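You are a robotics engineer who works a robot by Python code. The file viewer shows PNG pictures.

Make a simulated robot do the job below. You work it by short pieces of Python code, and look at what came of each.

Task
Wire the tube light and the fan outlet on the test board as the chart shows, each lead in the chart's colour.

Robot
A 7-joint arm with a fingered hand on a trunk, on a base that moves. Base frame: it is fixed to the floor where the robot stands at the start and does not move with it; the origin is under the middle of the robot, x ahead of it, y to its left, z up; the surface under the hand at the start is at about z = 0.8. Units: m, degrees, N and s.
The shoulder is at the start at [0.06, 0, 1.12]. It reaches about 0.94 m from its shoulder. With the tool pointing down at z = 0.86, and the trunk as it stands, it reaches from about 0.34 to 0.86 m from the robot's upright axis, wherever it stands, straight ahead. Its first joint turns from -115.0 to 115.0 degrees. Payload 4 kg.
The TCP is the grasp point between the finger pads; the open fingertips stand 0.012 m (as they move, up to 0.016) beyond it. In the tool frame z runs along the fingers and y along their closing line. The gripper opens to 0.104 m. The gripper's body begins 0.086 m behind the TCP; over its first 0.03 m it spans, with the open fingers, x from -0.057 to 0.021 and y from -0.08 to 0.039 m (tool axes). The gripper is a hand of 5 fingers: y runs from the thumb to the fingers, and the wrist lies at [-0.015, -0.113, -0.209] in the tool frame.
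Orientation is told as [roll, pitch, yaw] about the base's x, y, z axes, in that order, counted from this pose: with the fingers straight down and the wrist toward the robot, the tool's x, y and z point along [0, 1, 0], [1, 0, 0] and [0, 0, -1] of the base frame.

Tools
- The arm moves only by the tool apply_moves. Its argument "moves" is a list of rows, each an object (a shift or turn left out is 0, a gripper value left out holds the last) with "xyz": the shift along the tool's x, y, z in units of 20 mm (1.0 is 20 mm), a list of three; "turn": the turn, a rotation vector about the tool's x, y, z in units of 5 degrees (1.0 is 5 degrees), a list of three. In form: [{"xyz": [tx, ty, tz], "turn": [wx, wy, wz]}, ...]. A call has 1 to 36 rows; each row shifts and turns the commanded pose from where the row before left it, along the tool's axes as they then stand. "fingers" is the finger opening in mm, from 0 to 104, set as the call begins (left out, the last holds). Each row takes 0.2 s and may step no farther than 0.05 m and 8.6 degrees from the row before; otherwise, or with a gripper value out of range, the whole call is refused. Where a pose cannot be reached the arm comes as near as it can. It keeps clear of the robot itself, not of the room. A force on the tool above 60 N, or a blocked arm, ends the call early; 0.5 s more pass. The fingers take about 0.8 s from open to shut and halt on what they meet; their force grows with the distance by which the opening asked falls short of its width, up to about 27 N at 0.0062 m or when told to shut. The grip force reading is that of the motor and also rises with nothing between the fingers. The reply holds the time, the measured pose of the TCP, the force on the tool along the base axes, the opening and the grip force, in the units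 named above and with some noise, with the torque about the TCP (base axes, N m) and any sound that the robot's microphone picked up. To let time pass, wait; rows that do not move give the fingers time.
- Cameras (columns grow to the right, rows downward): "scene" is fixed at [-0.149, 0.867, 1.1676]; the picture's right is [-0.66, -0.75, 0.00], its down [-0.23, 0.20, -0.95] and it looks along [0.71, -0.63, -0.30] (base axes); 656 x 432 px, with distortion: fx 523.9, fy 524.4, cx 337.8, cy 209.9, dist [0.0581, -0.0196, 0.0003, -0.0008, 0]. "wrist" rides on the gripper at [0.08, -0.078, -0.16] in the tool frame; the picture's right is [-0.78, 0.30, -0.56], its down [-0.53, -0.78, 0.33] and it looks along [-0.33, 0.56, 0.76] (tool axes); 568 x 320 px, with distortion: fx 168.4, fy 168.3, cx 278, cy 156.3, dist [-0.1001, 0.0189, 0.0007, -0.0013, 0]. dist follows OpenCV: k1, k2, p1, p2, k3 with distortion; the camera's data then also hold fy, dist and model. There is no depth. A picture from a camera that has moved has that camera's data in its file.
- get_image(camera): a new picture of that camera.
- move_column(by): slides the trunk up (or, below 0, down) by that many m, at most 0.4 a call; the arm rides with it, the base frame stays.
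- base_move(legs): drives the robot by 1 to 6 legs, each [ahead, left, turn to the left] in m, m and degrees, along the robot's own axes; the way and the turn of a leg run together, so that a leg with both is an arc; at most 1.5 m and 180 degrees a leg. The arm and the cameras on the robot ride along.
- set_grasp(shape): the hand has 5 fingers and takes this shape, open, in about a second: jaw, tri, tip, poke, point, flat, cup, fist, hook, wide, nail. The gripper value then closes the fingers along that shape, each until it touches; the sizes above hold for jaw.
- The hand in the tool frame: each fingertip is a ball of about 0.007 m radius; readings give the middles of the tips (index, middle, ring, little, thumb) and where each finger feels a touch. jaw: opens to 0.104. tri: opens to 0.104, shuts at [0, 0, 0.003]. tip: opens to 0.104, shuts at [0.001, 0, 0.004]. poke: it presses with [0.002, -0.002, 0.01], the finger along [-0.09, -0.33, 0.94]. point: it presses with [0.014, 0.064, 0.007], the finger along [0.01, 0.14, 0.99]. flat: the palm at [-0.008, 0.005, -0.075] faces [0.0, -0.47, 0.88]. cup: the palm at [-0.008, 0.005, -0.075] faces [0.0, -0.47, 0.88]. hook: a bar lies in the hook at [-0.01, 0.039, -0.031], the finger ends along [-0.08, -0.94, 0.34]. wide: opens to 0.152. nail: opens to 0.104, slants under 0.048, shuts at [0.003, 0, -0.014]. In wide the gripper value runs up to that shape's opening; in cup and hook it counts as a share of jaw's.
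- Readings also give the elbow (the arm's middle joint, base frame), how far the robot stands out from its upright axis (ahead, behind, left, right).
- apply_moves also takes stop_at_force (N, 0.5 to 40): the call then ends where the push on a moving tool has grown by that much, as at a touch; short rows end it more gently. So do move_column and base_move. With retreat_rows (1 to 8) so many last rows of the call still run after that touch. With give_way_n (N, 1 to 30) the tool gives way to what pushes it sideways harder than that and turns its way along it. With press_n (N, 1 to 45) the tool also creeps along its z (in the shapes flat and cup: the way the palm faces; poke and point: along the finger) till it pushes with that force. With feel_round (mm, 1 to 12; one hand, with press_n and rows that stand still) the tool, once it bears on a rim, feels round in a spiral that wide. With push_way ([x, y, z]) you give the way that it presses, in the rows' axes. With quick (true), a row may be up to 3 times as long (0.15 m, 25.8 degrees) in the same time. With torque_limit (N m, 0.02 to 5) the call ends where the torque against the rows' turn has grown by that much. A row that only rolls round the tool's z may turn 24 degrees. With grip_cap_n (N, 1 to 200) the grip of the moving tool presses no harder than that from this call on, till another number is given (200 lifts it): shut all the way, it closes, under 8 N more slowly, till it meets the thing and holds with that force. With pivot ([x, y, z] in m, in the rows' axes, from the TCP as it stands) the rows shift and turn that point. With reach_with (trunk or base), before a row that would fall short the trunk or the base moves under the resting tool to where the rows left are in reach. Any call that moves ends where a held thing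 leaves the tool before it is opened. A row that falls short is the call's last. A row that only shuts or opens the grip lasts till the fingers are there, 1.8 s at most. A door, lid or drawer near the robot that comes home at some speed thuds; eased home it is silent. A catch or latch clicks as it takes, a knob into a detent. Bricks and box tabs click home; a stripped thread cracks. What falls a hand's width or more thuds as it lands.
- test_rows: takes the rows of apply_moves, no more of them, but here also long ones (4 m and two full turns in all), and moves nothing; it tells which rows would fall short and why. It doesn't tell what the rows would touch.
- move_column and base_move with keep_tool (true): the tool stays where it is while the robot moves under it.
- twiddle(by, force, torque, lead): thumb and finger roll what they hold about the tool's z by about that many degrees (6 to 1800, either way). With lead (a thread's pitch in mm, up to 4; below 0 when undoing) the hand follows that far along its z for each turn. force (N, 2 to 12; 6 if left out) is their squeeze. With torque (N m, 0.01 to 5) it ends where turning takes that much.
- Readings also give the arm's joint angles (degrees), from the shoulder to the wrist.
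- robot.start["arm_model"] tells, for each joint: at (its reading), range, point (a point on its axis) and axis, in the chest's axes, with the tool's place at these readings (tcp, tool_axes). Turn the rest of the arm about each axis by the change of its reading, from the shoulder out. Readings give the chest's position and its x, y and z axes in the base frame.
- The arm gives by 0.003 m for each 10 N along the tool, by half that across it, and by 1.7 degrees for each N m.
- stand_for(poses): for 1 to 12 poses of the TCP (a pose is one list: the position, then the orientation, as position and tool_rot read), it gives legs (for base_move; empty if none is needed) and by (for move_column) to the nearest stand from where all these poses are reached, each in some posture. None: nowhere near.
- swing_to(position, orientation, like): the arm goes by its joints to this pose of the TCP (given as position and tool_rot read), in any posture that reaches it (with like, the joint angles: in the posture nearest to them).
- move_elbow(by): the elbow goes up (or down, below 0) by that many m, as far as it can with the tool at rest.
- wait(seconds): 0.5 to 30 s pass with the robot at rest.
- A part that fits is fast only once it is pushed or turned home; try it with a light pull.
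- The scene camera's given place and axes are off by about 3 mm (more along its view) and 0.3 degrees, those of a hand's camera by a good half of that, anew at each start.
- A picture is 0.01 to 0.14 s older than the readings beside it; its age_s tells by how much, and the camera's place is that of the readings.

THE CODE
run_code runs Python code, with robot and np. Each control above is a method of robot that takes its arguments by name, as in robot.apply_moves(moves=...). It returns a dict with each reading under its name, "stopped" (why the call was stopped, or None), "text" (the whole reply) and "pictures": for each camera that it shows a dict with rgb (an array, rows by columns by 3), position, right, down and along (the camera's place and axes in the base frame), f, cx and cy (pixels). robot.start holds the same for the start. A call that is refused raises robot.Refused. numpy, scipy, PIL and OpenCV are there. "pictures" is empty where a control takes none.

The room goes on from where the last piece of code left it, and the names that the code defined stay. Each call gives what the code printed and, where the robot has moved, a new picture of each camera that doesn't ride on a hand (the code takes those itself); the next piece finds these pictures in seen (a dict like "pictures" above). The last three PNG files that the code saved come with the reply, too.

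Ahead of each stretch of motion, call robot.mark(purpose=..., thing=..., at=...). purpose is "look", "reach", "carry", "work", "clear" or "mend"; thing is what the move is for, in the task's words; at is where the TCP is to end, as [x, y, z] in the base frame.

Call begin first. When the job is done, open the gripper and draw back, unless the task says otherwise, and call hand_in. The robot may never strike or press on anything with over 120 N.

Request:
begin()

```text
The code runs in /workdir/runs/start0.
t: 0.0
position: [0.3681, -0.3075, 1.1113]
tool_rot: [0.0, 0.0, 0.0]
wrist_force: [0.9, 1.1, -0.8]
wrist_torque: [0.01, 0.02, 0.01]
finger_gap: 0.1035
grasp_force: 0.0
shape: jaw
fingertips: [[0.0055, 0.0579, 0.0039], [-0.0115, 0.059, 0.0045], [-0.0285, 0.0595, -0.0003], [-0.0428, 0.0566, -0.0195], [0.0001, -0.0594, 0.0018]]
joint angles: [85.9, 10.7, 30.2, 104.7, 33.7, 49.6, -75.7]
elbow: [0.065, -0.0639, 1.4607]
trunk travel left (down, up): [-0.7, 0.29]
robot x, y, heading: [0.0026, 0.0011, -0.2]
stands out: [0.444, 0.276, 0.276, 0.376]
chest position: [0.0003, -0.0001, 1.1207]
chest axes: [[1.0, 0.0, -0.0005], [0.0, 1.0, 0.0003], [0.0005, -0.0003, 1.0]]
at 0 s; pictures: scene
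```

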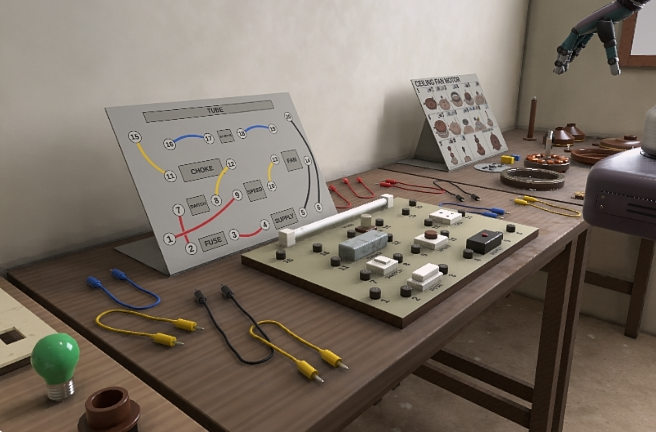

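```python
import numpy as np, cv2
from PIL import Image
print(robot.start.keys())
print(robot.start['arm_model'])
s=robot.get_image(camera='scene'); w=robot.get_image(camera='wrist')
print(s.keys()); 
for r in (s,w):
    for k,p in r['pictures'].items():
        print(k,{a:b for a,b in p.items() if a!='rgb'})
S0=s['pictures']['scene']; W0=w['pictures']['wrist']
def save(img,name,scale=1,box=None):
    im=Image.fromarray(np.asarray(img).astype(np.uint8))
    if box: im=im.crop(box)
    im=im.resize((int(im.width*scale),int(im.height*scale)),Image.LANCZOS)
    im.save(name)
save(S0['rgb'],'a.png',5,(95,80,345,285))
save(S0['rgb'],'b.png',4,(230,160,600,345))
save(W0['rgb'],'c.png',2.5)
```

```text
dict_keys(['stopped', 'text', 't', 'position', 'tool_rot', 'wrist_force', 'wrist_torque', 'finger_gap', 'grasp_force', 'shape', 'fingertips', 'joint angles', 'elbow', 'trunk travel left (down, up)', 'robot x, y, heading', 'stands out', 'chest position', 'chest axes', 'pictures', 'arm_model'])
{'at': [85.86, 10.7, 30.18, 104.7, 33.73, 49.57, -75.65], 'range': [[-112.0, 112.0], [-18.0, 155.0], [-147.0, 147.0], [2.0, 152.0], [-164.0, 164.0], [-115.0, 115.0], [-172.0, 172.0]], 'point': [[0.0595, 0.0003, -0.0999], [0.0594, 0.0003, 0.0001], [0.0608, -0.0191, 0.1033], [0.0639, -0.0645, 0.3441], [0.1245, -0.1471, 0.2988], [0.2533, -0.3226, 0.2026], [0.2954, -0.3226, 0.1467]], 'axis': [[0.0005, -0.0003, -1.0], [0.9974, 0.0722, 0.0005], [0.0129, -0.185, 0.9827], [0.8265, 0.555, 0.0936], [0.541, -0.7375, -0.4041], [0.7736, 0.248, 0.5831], [0.602, -0.0002, -0.7985]], 'slides': [False, False, False, False, False, False, False], 'tcp': [0.3668, -0.3077, -0.0066], 'tool_axes': [[0.0, 1.0, -0.0003], [1.0, 0.0, 0.0002], [0.0002, -0.0003, -1.0]]}
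dict_keys(['stopped', 'text', 'taken', 'pictures'])
scene {'position': array([-0.149 ,  0.867 ,  1.1676]), 'right': array([-0.6644, -0.7474,  0.    ]), 'down': array([-0.2252,  0.2002, -0.9535]), 'along': array([ 0.7127, -0.6335, -0.3013]), 'f': 523.9, 'cx': 337.8, 'cy': 209.9, 'fy': 524.4, 'dist': array([ 0.0581, -0.0196,  0.0003, -0.0008,  0.    ]), 'model': 'radial', 'age_s': 0.045}
wrist {'position': array([ 0.2902, -0.229 ,  1.273 ]), 'right': array([ 0.2972, -0.7752,  0.5574]), 'down': array([-0.7765, -0.5359, -0.3313]), 'along': array([ 0.5555, -0.3343, -0.7613]), 'f': 168.4, 'cx': 278.0, 'cy': 156.3, 'fy': 168.3, 'dist': array([-0.1001,  0.0189,  0.0007, -0.0013,  0.    ]), 'model': 'radial', 'age_s': 0.03}
at 0 s; pictures: a.png, b.png, c.png
```

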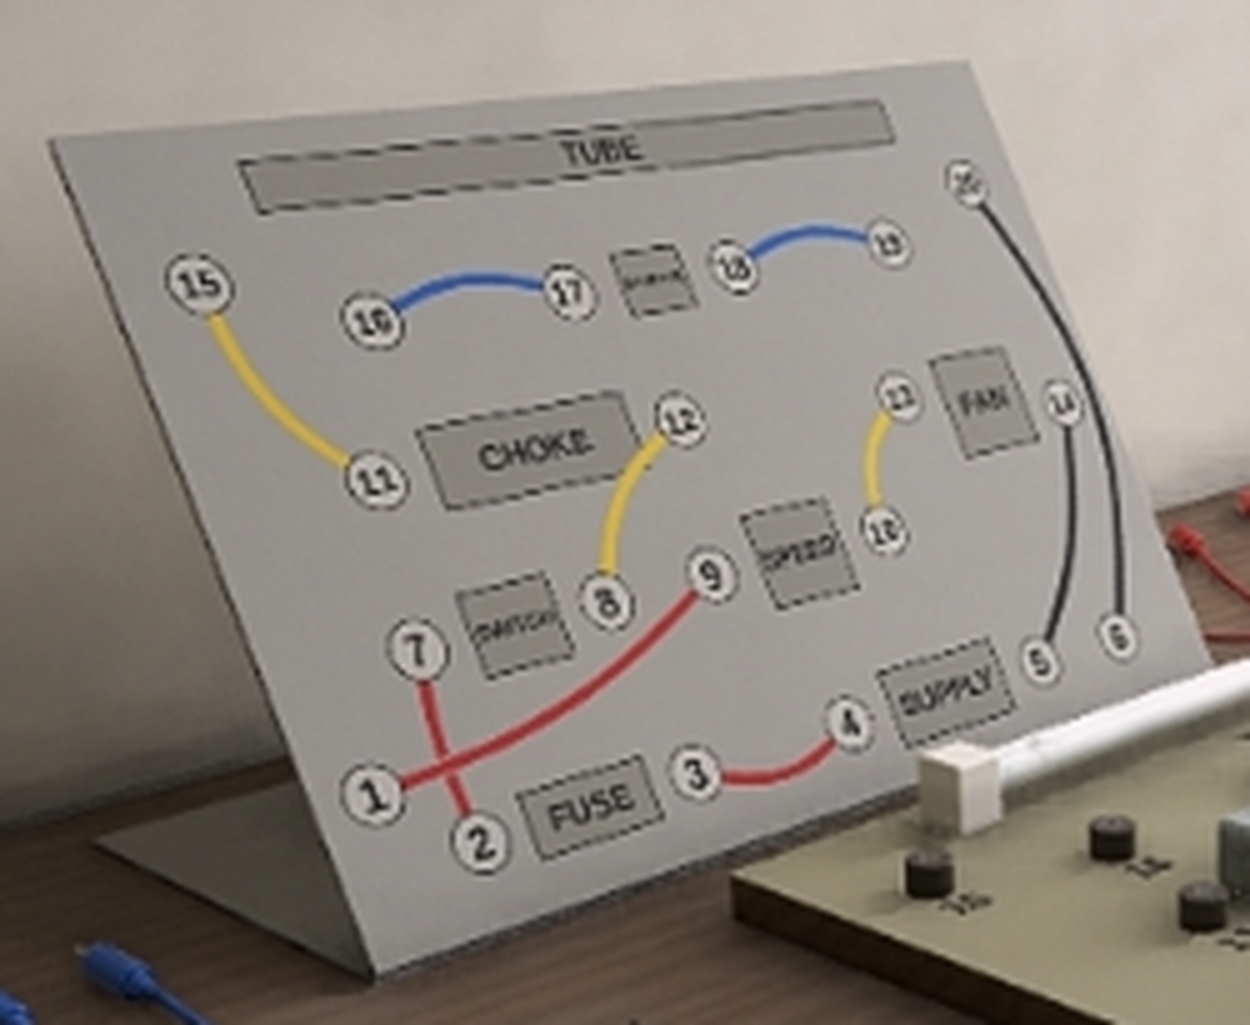

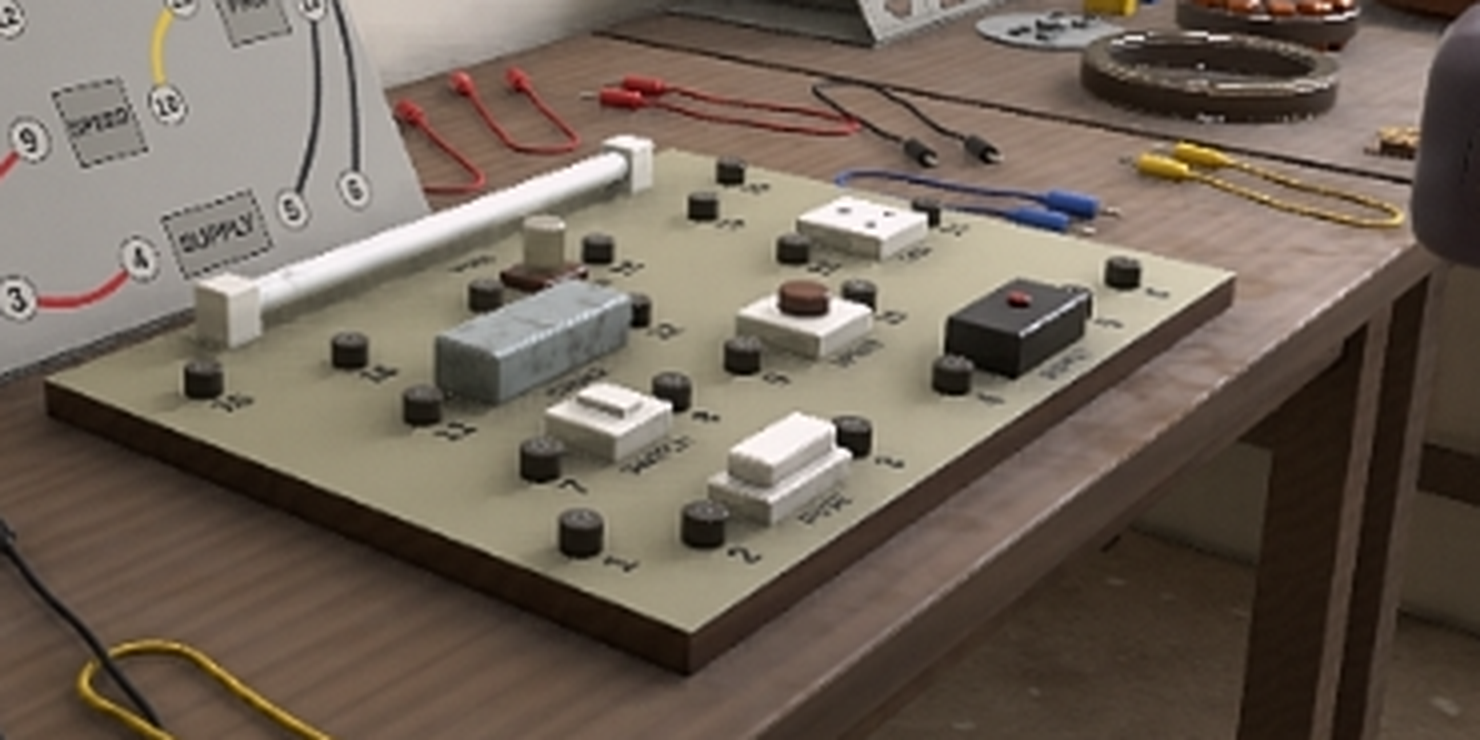

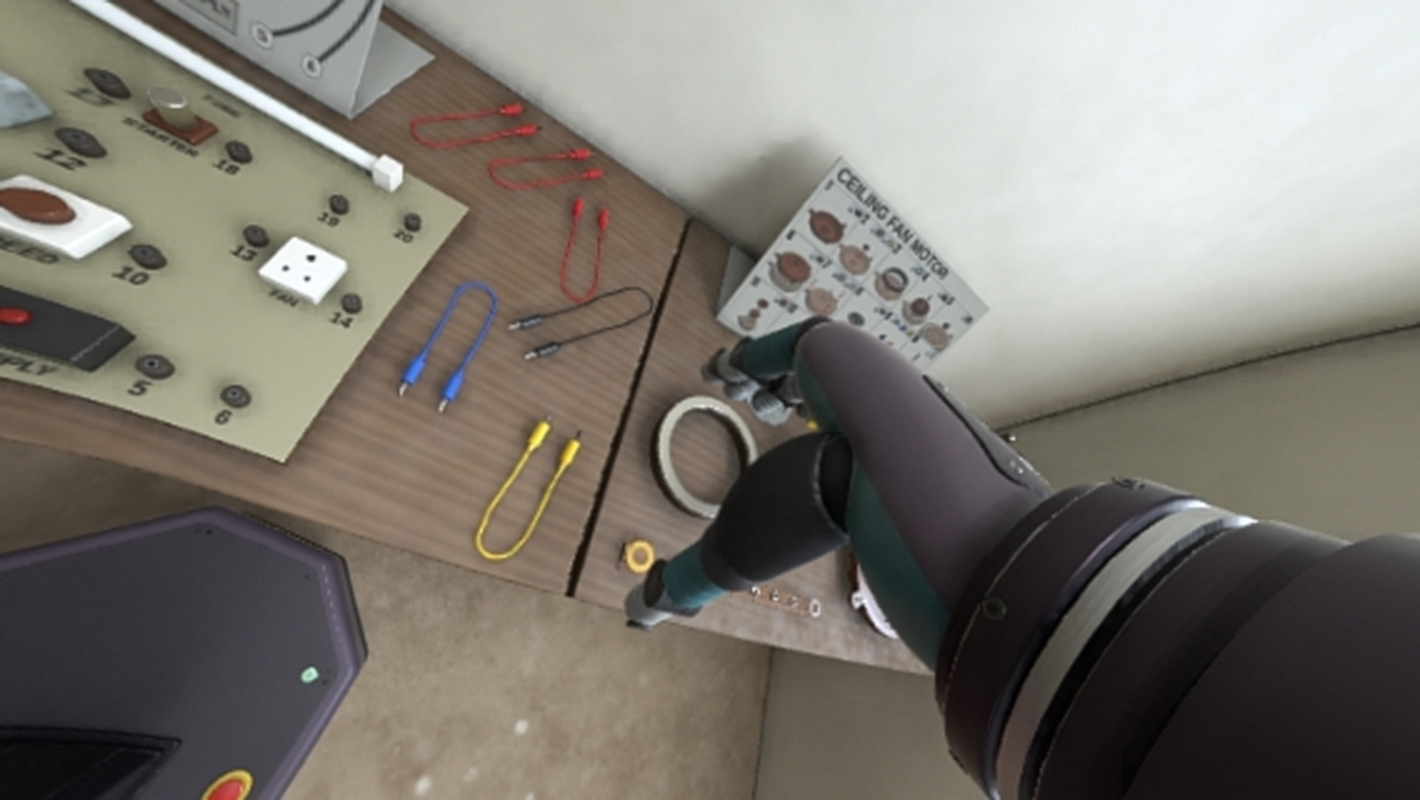

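```python
from scipy.spatial.transform import Rotation as Rot
from scipy.optimize import least_squares
import time, pickle
def grab(cam,n=6):
    ps=[robot.get_image(camera=cam)['pictures'][cam] for _ in range(n)]
    p=dict(ps[-1]); p['rgb']=np.mean([q['rgb'].astype(float) for q in ps],0)
    for k in ('position','right','down','along'): p[k]=np.mean([q[k] for q in ps],0)
    return p
def KD(p): return np.array([[p['f'],0,p['cx']],[0,p['fy'],p['cy']],[0,0,1.]]),np.array(p['dist'],float)
def RC(p):
    M=np.array([p['right'],p['down'],p['along']],float); u,_,vt=np.linalg.svd(M); return u@vt
def proj(p,X):
    X=np.atleast_2d(np.array(X,float)); c=(X-p['position'])@RC(p).T
    x=c[:,0]/c[:,2]; y=c[:,1]/c[:,2]; k1,k2,p1,p2,k3=p['dist']; r2=x*x+y*y
    d=1+k1*r2+k2*r2**2+k3*r2**3
    xd=x*d+2*p1*x*y+p2*(r2+2*x*x); yd=y*d+p1*(r2+2*y*y)+2*p2*x*y
    return np.stack([p['f']*xd+p['cx'],p['fy']*yd+p['cy']],1)
def ray(p,uv):
    uv=np.atleast_2d(np.array(uv,float)); k1,k2,p1,p2,k3=p['dist']
    xd=(uv[:,0]-p['cx'])/p['f']; yd=(uv[:,1]-p['cy'])/p['fy']; x=xd.copy(); y=yd.copy()
    for _ in range(60):
        r2=x*x+y*y; d=1+k1*r2+k2*r2**2+k3*r2**3
        x=(xd-(2*p1*x*y+p2*(r2+2*x*x)))/d; y=(yd-(p1*(r2+2*y*y)+2*p2*x*y))/d
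    v=np.stack([x,y,np.ones_like(x)],1)@RC(p); return v/np.linalg.norm(v,axis=1,keepdims=True)
def onz(p,uv,z):
    v=ray(p,uv); t=(z-p['position'][2])/v[:,2]; return p['position']+v*t[:,None]
def tri(obs):
    A=np.zeros((3,3)); b=np.zeros(3)
    for p,uv in obs:
        v=ray(p,uv)[0]; M=np.eye(3)-np.outer(v,v); A+=M; b+=M@p['position']
    X=np.linalg.solve(A,b); return X,[np.round(proj(p,X)[0]-uv,2) for p,uv in obs]
def crop(p,box,scale,name=None,pts=None,grid=10,gain=1.0):
    x0,y0,x1,y1=box
    im=np.clip(np.asarray(p['rgb'],float)*gain,0,255).astype(np.uint8)
    M=np.array([[scale,0,-(x0)*scale],[0,scale,-(y0)*scale]],float)
    o=cv2.warpAffine(im,M,(int((x1-x0)*scale),int((y1-y0)*scale)),flags=cv2.INTER_CUBIC)
    if grid:
        for x in range(int(np.ceil(x0/grid))*grid,int(x1),grid):
            X=int((x-x0)*scale); cv2.line(o,(X,0),(X,8),(255,255,0),1); cv2.putText(o,str(x),(X-10,20),0,0.4,(255,255,0),1)
        for y in range(int(np.ceil(y0/grid))*grid,int(y1),grid):
            Y=int((y-y0)*scale); cv2.line(o,(0,Y),(8,Y),(255,255,0),1); cv2.putText(o,str(y),(10,Y+4),0,0.4,(255,255,0),1)
    if pts is not None:
        for u,v in pts: cv2.drawMarker(o,(int(round((u-x0)*scale)),int(round((v-y0)*scale))),(0,255,0),cv2.MARKER_CROSS,9,1)
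    if name: Image.fromarray(o).save(name)
    return o
def ortho(p,xr,yr,z,res=0.0005,name=None,gain=1.0,grid=0.02):
    xs=np.arange(xr[1],xr[0],-res); ys=np.arange(yr[1],yr[0],-res)
    Y,X=np.meshgrid(ys,xs); P=np.stack([X.ravel(),Y.ravel(),np.full(X.size,z)],1)
    uv=proj(p,P).astype(np.float32)
    c=(P-p['position'])@RC(p).T; bad=(c[:,2]<=0)|(np.hypot(c[:,0],c[:,1])>3.0*c[:,2]); uv[bad]=-100
    o=cv2.remap(np.clip(np.asarray(p['rgb'],float)*gain,0,255).astype(np.uint8),uv[:,0].reshape(X.shape),uv[:,1].reshape(X.shape),cv2.INTER_CUBIC)
    if grid:
        for x in np.arange(np.ceil(xr[0]/grid)*grid,xr[1],grid):
            r=int(round((xr[1]-x)/res)); cv2.line(o,(0,r),(8,r),(0,255,255),1); cv2.putText(o,'%.2f'%x,(10,r+4),0,0.35,(0,255,255),1)
        for y in np.arange(np.ceil(yr[0]/grid)*grid,yr[1],grid):
            cc=int(round((yr[1]-y)/res)); cv2.line(o,(cc,0),(cc,8),(0,255,255),1); cv2.putText(o,'%.2f'%y,(cc-14,20),0,0.33,(0,255,255),1)
    if name: Image.fromarray(o).save(name)
    return o
t0=time.time()
S0=grab('scene',12); W0=grab('wrist',12); print(time.time()-t0)
crop(S0,(235,185,545,335),5,'a.png')
crop(S0,(70,255,360,395),5,'b.png')
crop(W0,(0,10,280,240),5,'c.png')
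```

```text
12.568263053894043
at 0 s; pictures: a.png, b.png, c.png
```

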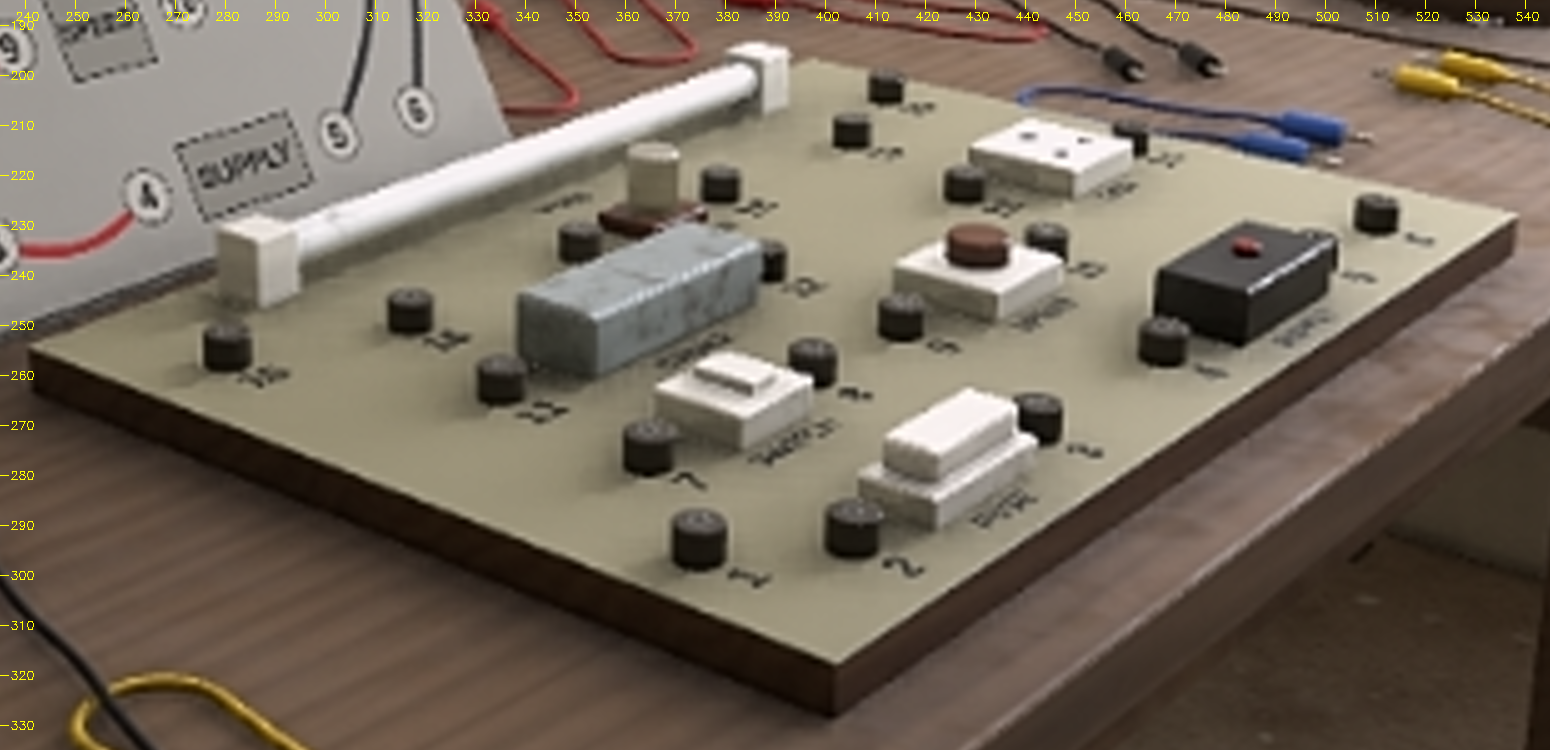

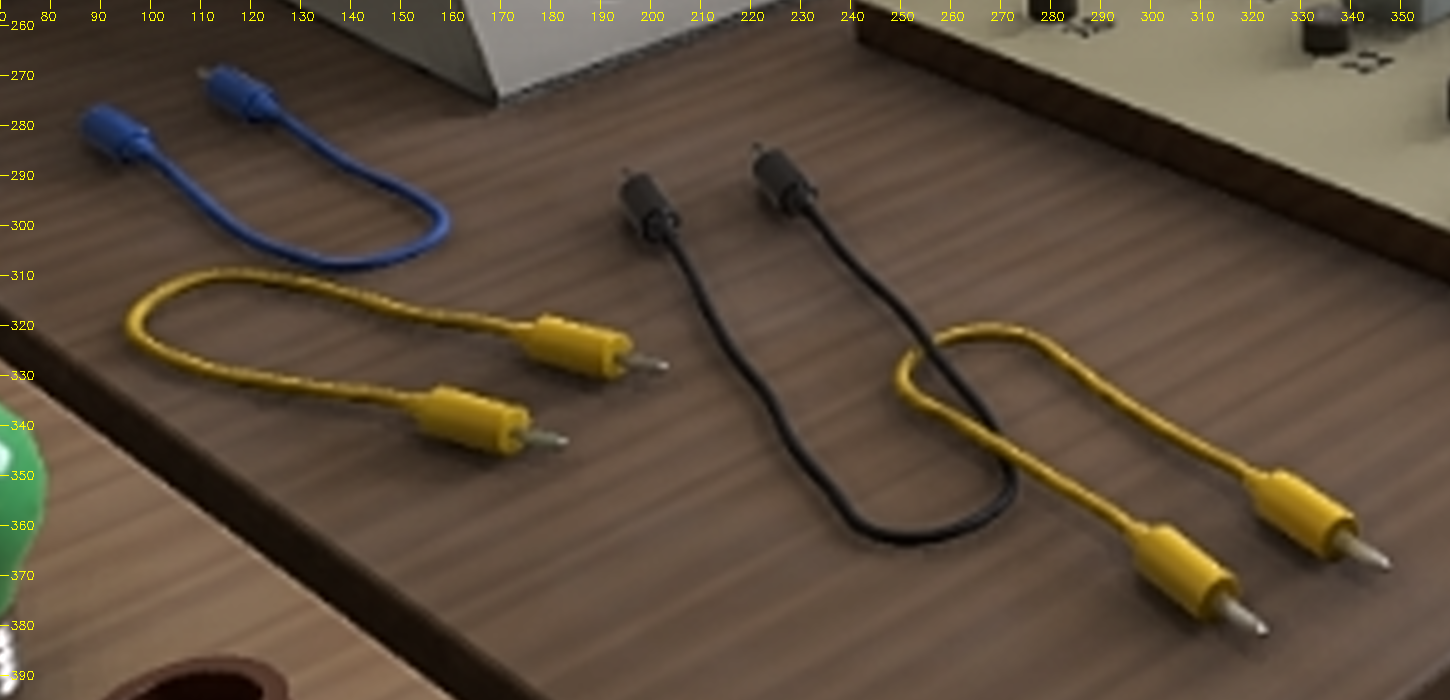

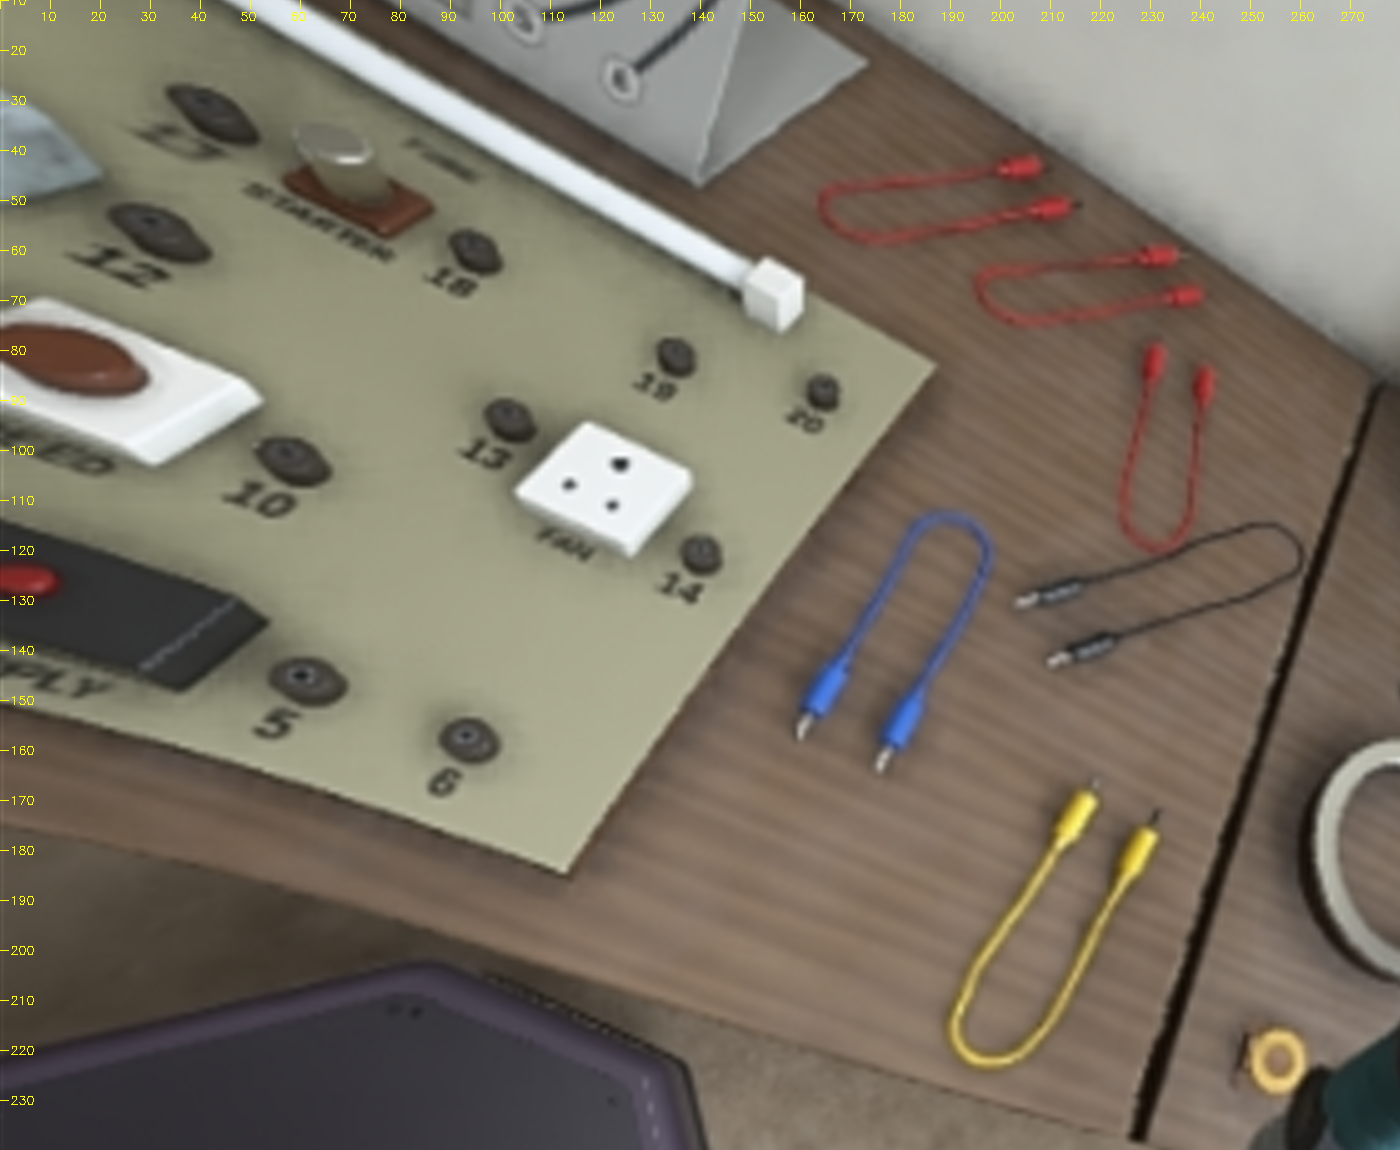

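```python
np.set_printoptions(precision=4,suppress=True,linewidth=160)
sS={1:(374.6,289.2),2:(405.6,287.2),3:(442.4,265.6),4:(467.8,250.2),5:(498,232.4),6:(510.2,225.6),7:(364.6,271.2),8:(397.4,254.6),9:(415.2,245.4),10:(444.2,231.2),11:(335.2,257.8),12:(388,234.6),13:(427.8,219.8),14:(460.8,210.4),15:(280.2,251.6),16:(316.8,244.4),17:(351,231),18:(379,219.8),19:(405.4,209.2),20:(412.2,200.4)}
sW={5:(60.4,145.2),6:(93.2,157.2),10:(57.4,101),12:(29.6,54.6),13:(101.4,93.2),14:(140.2,120.4),17:(40.6,31.2),18:(94.4,59.4),19:(135,80.6),20:(164.6,87.8)}
for k in sW: print(k,*tri([(S0,sS[k]),(W0,sW[k])]))
print('corner',*tri([(S0,(538.8,228)),(W0,(113.2,184.8))]))
print('corner',*tri([(S0,(396.6,197)),(W0,(187.4,83.4))]))
print('blue tips',*tri([(S0,(502.6,217.4)),(W0,(160,157.6))]),*tri([(S0,(509,212.6)),(W0,(175.8,164))]))
ortho(W0,(0.3,0.95),(-0.75,0.15),0.805,0.0006,'a.png',grid=0.05)
ortho(S0,(0.25,0.95),(-0.1,0.8),0.805,0.0006,'b.png',grid=0.05)
```

```text
5 [0.3453 0.0172 0.826 ] [array([2.3 , 1.02]), array([ 0.66, -2.25])]
6 [ 0.3526 -0.0373  0.8252] [array([2.21, 0.89]), array([ 0.55, -2.11])]
10 [0.4172 0.0876 0.8252] [array([1.89, 1.27]), array([ 0.31, -2.02])]
12 [0.4755 0.1821 0.8251] [array([1.56, 1.41]), array([-0.2 , -2.07])]
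13 [0.4826 0.0558 0.8242] [array([1.75, 1.35]), array([ 0.27, -1.88])]
14 [ 0.4759 -0.0474  0.8242] [array([1.92, 1.24]), array([ 0.37, -1.92])]
17 [0.5361 0.2203 0.8245] [array([1.52, 1.63]), array([-0.43, -2.28])]
18 [0.5487 0.1305 0.8239] [array([1.5 , 1.49]), array([ 0.1 , -1.82])]
19 [0.5616 0.0352 0.8238] [array([1.4 , 1.28]), array([ 0.23, -1.57])]
20 [ 0.5952 -0.0265  0.824 ] [array([1.38, 1.27]), array([ 0.28, -1.52])]
corner [ 0.3246 -0.0983  0.8138] [array([2.41, 0.7 ]), array([ 0.57, -2.19])]
corner [ 0.6663 -0.0532  0.811 ] [array([1.42, 1.44]), array([ 0.31, -1.56])]
blue tips [ 0.4272 -0.1345  0.8021] [array([1.85, 0.83]), array([ 0.33, -1.66])] [ 0.434  -0.1735  0.8028] [array([2.35, 0.99]), array([ 0.4 , -2.09])]
at 0 s; pictures: a.png, b.png
```

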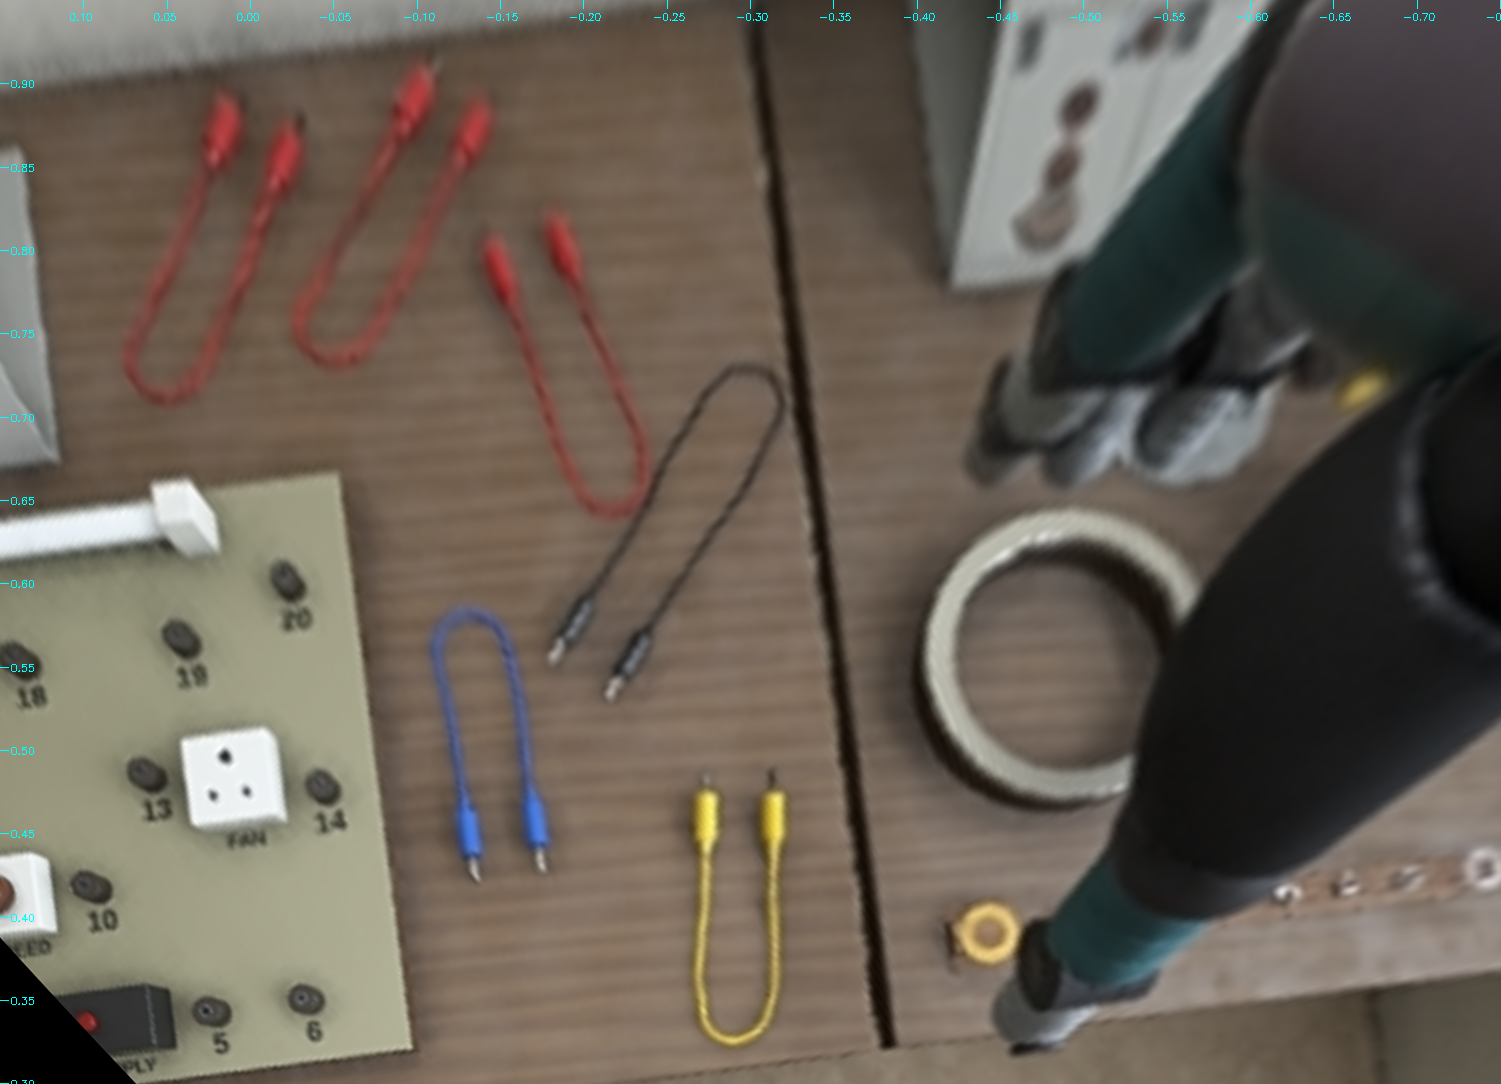

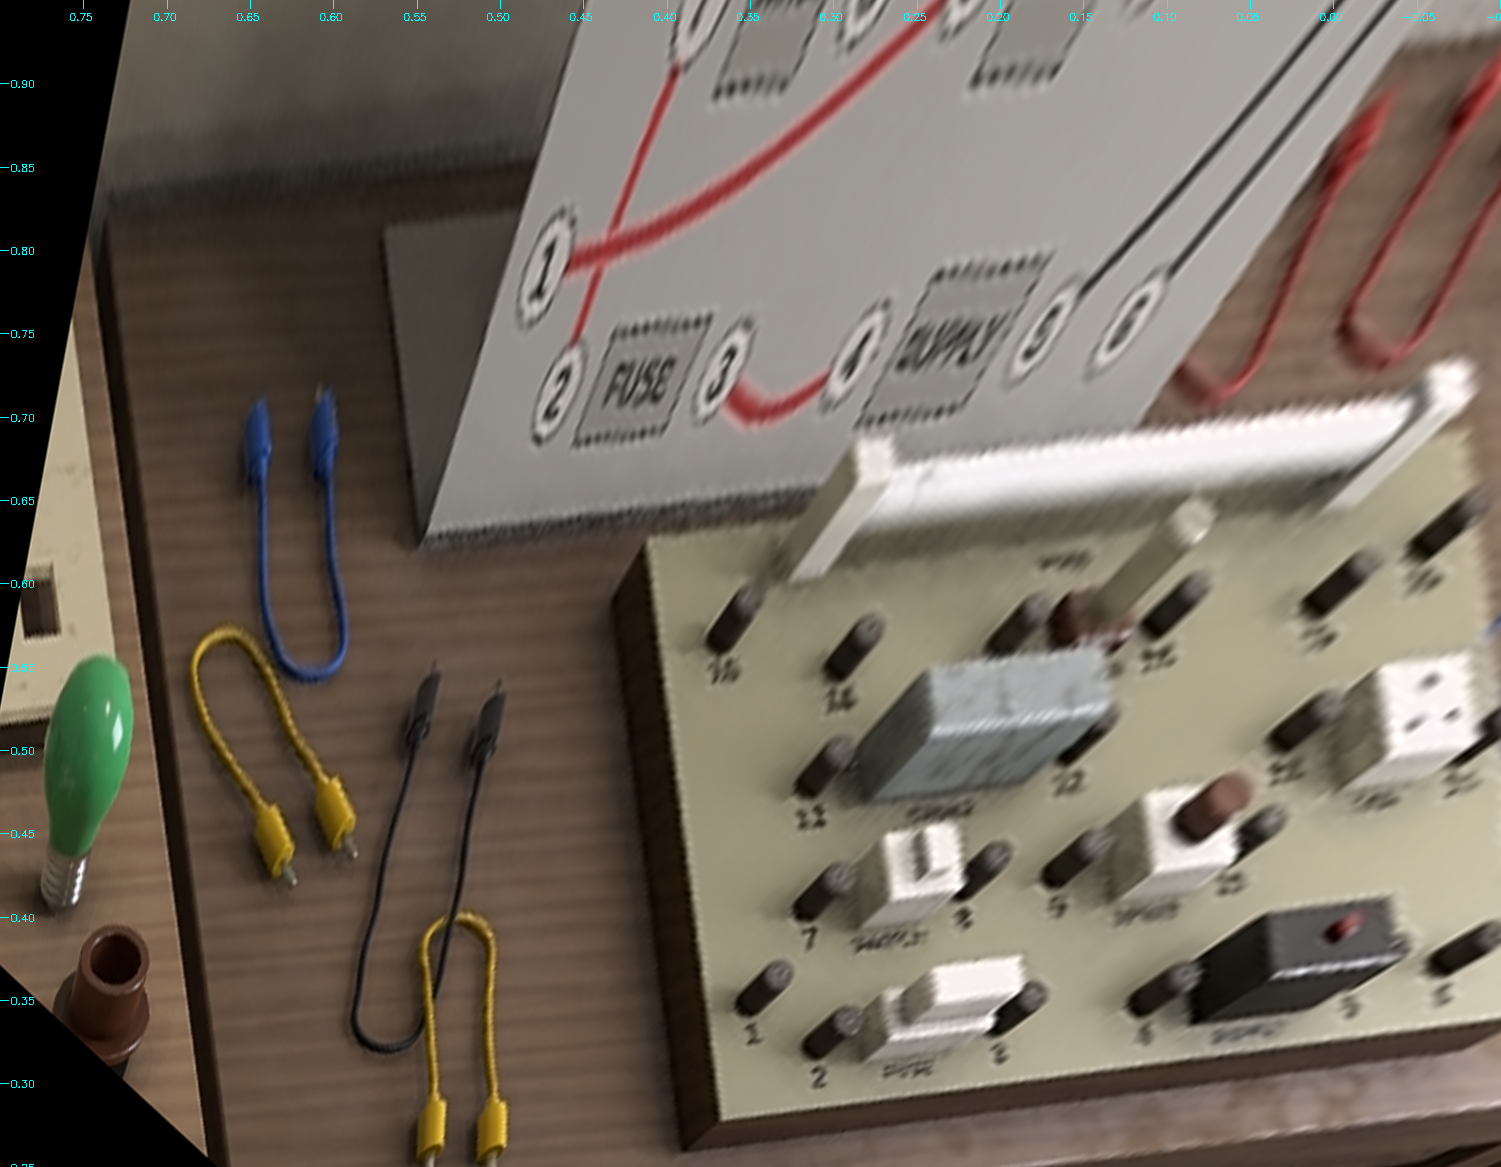

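```python
robot.mark(purpose='reach',thing='plug of a lead',at=[0.368,-0.3075,1.111])
r=robot.set_grasp(shape='tip'); print(r['text'])
S1=grab('scene',4); W1=grab('wrist',3)
crop(S1,(530,0,656,110),8,'a.png')
crop(W1,(0,0,568,320),2.5,'b.png',grid=50)
```

```text
t: 0.9
position: [0.368, -0.3075, 1.1113]
tool_rot: [0.0, 0.0, 0.0]
wrist_force: [-0.1, 0.2, 0.4]
wrist_torque: [0.01, -0.01, -0.02]
finger_gap: 0.1031
grasp_force: 0.0
shape: tip
fingertips: [[0.0004, 0.0576, 0.0033], [-0.0087, -0.0025, -0.0431], [-0.0245, -0.008, -0.0498], [-0.037, -0.0073, -0.0557], [0.0001, -0.0594, 0.0018]]
joint angles: [85.9, 10.7, 30.2, 104.7, 33.7, 49.6, -75.7]
elbow: [0.065, -0.0639, 1.4607]
trunk travel left (down, up): [-0.7, 0.29]
robot x, y, heading: [0.0026, 0.0011, -0.2]
stands out: [0.435, 0.276, 0.276, 0.376]
chest position: [0.0002, -0.0001, 1.1207]
chest axes: [[1.0, 0.0, -0.0005], [0.0, 1.0, 0.0003], [0.0005, -0.0003, 1.0]]
at 1 s; pictures: scene, a.png, b.png
```

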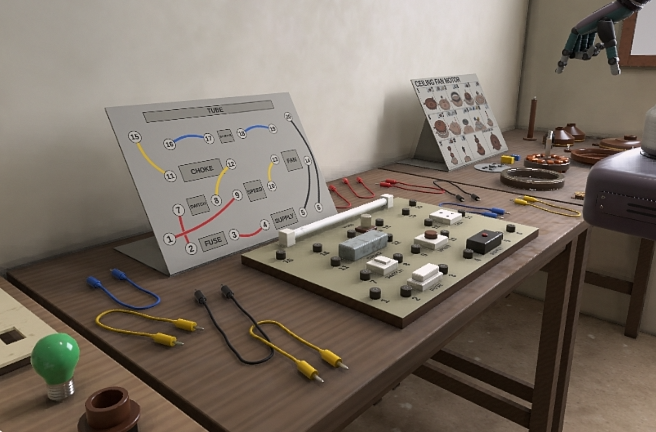

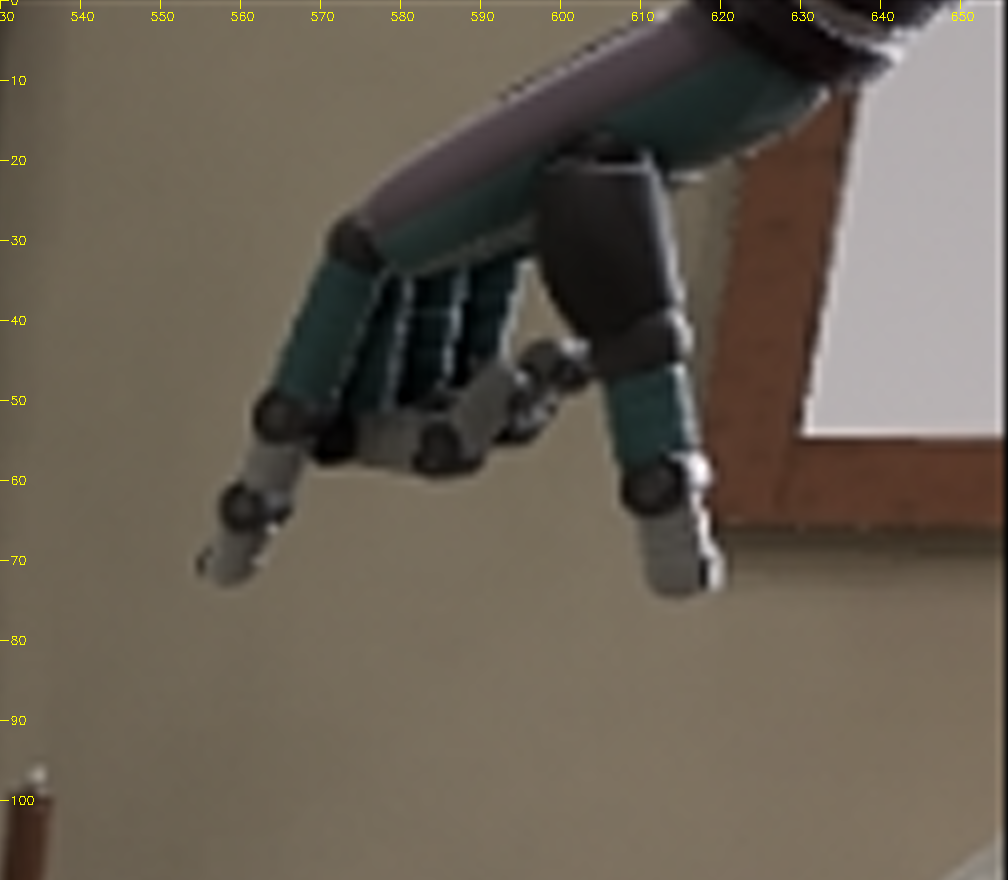

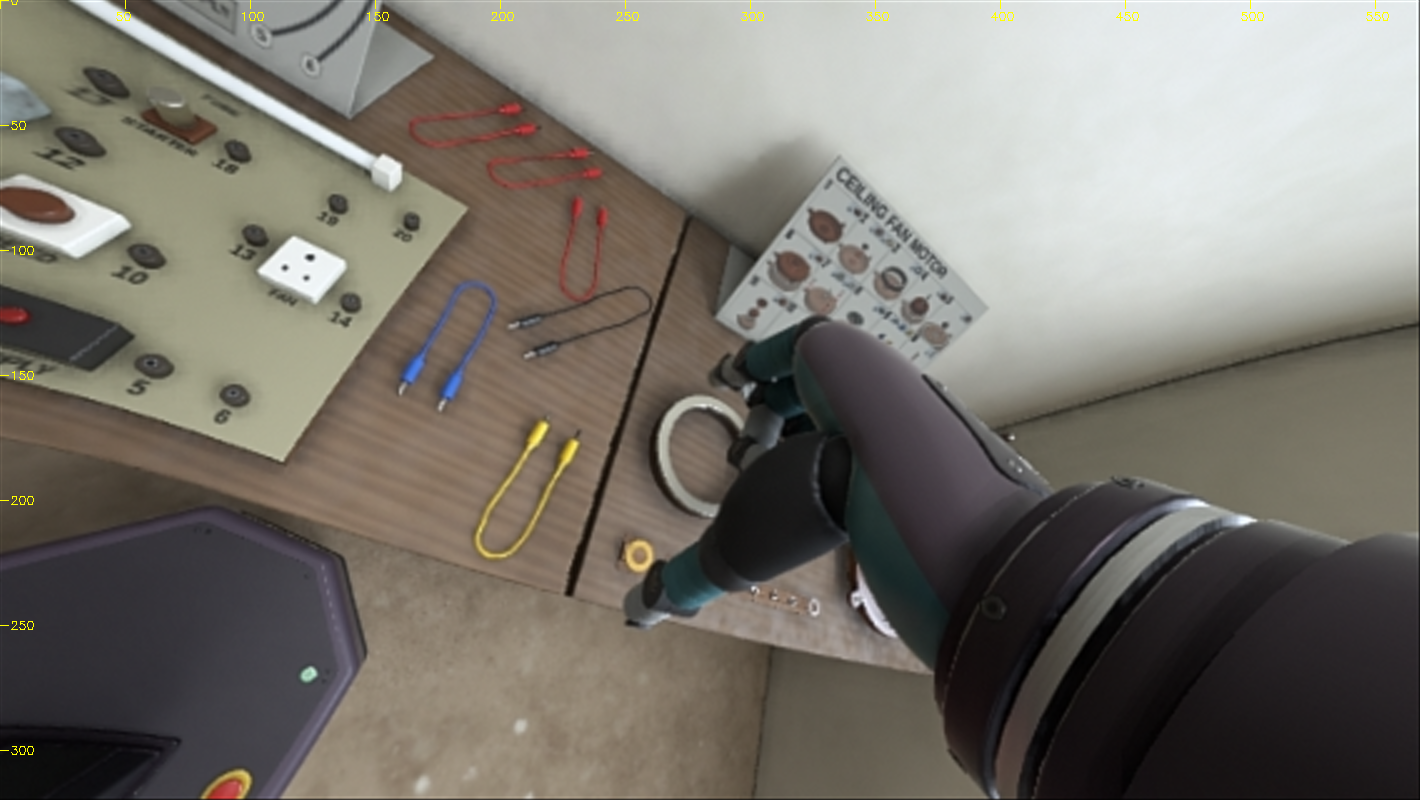

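```python
AM=robot.start['arm_model']
Q0=np.array(AM['at']); JP=np.array(AM['point']); JA=np.array(AM['axis']); JA=JA/np.linalg.norm(JA,axis=1,keepdims=True); JR=np.array(AM['range'])
def orth(M):
    u,_,vt=np.linalg.svd(M); return u@vt
T0R=orth(np.array(AM['tool_axes']).T); T0P=np.array(AM['tcp'])
R0=np.array([[0,1,0],[1,0,0],[0,0,-1.]]).T
def rpy2R(a): return Rot.from_euler('xyz',a,degrees=True).as_matrix()@R0
def R2rpy(R): return Rot.from_matrix(R@R0.T).as_euler('xyz',degrees=True)
def rv(v): 
    th=np.linalg.norm(v)
    if th<1e-12: return np.eye(3)
    k=v/th; K=np.array([[0,-k[2],k[1]],[k[2],0,-k[0]],[-k[1],k[0],0]]); return np.eye(3)+np.sin(th)*K+(1-np.cos(th))*K@K
def logR(R): return Rot.from_matrix(R).as_rotvec()
def fk(q,ch=None):
    R=np.eye(3); t=np.zeros(3); P=[]; A=[]
    if ch is not None: t=np.array(ch[0],float); R=ch[1]
    for i in range(7):
        P.append(R@JP[i]+t); A.append(R@JA[i])
        Ri=rv(JA[i]*np.radians(q[i]-Q0[i])); t=t+R@(JP[i]-Ri@JP[i]); R=R@Ri
    return R@T0P+t,R@T0R,np.array(P),np.array(A)
QM=JR.mean(1); QH=(JR[:,1]-JR[:,0])/2
def ik(p,R,q,ch,it=60,null=0.0):
    q=np.array(q,float)
    for k in range(it):
        pp,RR,P,A=fk(q,ch); e=np.r_[p-pp,0.25*logR(R@RR.T)]
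        if np.linalg.norm(e)<2e-4 and (null==0 or k>3): break
        J=np.vstack([np.cross(A,pp-P).T,0.25*A.T]); s=(q-QM)/QH
        Wi=np.diag(1/(1+20*np.abs(s)**12)); Ji=Wi@J.T@np.linalg.inv(J@Wi@J.T+1e-4*np.eye(6))
        dq=Ji@e
        if null and k<it-8: dq+=(np.eye(7)-Ji@J)@(-null*s**5)
        m=np.abs(dq).max()
        if m>0.3: dq*=0.3/m
        q=np.clip(q+np.degrees(dq),JR[:,0],JR[:,1])
    pp,RR,P,A=fk(q,ch)
    return q,np.linalg.norm(np.r_[p-pp,0.25*logR(R@RR.T)])
Z=np.array([0,0,1.])
def hv(az): return np.array([np.cos(np.radians(az)),np.sin(np.radians(az)),0])
def Rpick(az,al=52):
    d=hv(az); a=np.radians(al); z=d*np.cos(a)-Z*np.sin(a); x=d*np.sin(a)+Z*np.cos(a); return np.array([x,np.cross(z,x),z]).T
def Rins(az,al=52):
    h=hv(az); a=np.radians(al); z=-h*np.sin(a)-Z*np.cos(a); x=h*np.cos(a)-Z*np.sin(a); return np.array([x,np.cross(z,x),z]).T
def chest(r): return np.array(r['chest position']),orth(np.array(r['chest axes']).T)
print(fk(r['joint angles'],chest(r))[:2])
crop(S1,(560,110,656,280),6,'a.png')
crop(W1,(0,180,180,320),6,'b.png')
crop(S0,(285,340,360,392),16,'c.png',grid=5)
print('chart BL',onz(S0,(169.5,275.6),0.8),'back',onz(S0,(114,249),0.8),'BR',onz(W0,(139.8,47),0.8),onz(W0,(173.4,22.4),0.8))
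```

```text
(array([ 0.3668, -0.3079,  1.1138]), array([[-0.0009,  1.    , -0.0008],
       [ 1.    ,  0.0009, -0.0004],
       [-0.0004, -0.0008, -1.    ]]))
chart BL [[0.6359 0.5428 0.8   ]] back [[0.8173 0.5673 0.8   ]] BR [[0.6792 0.1192 0.8   ]] [[0.8655 0.142  0.8   ]]
at 1 s; pictures: a.png, b.png, c.png
```

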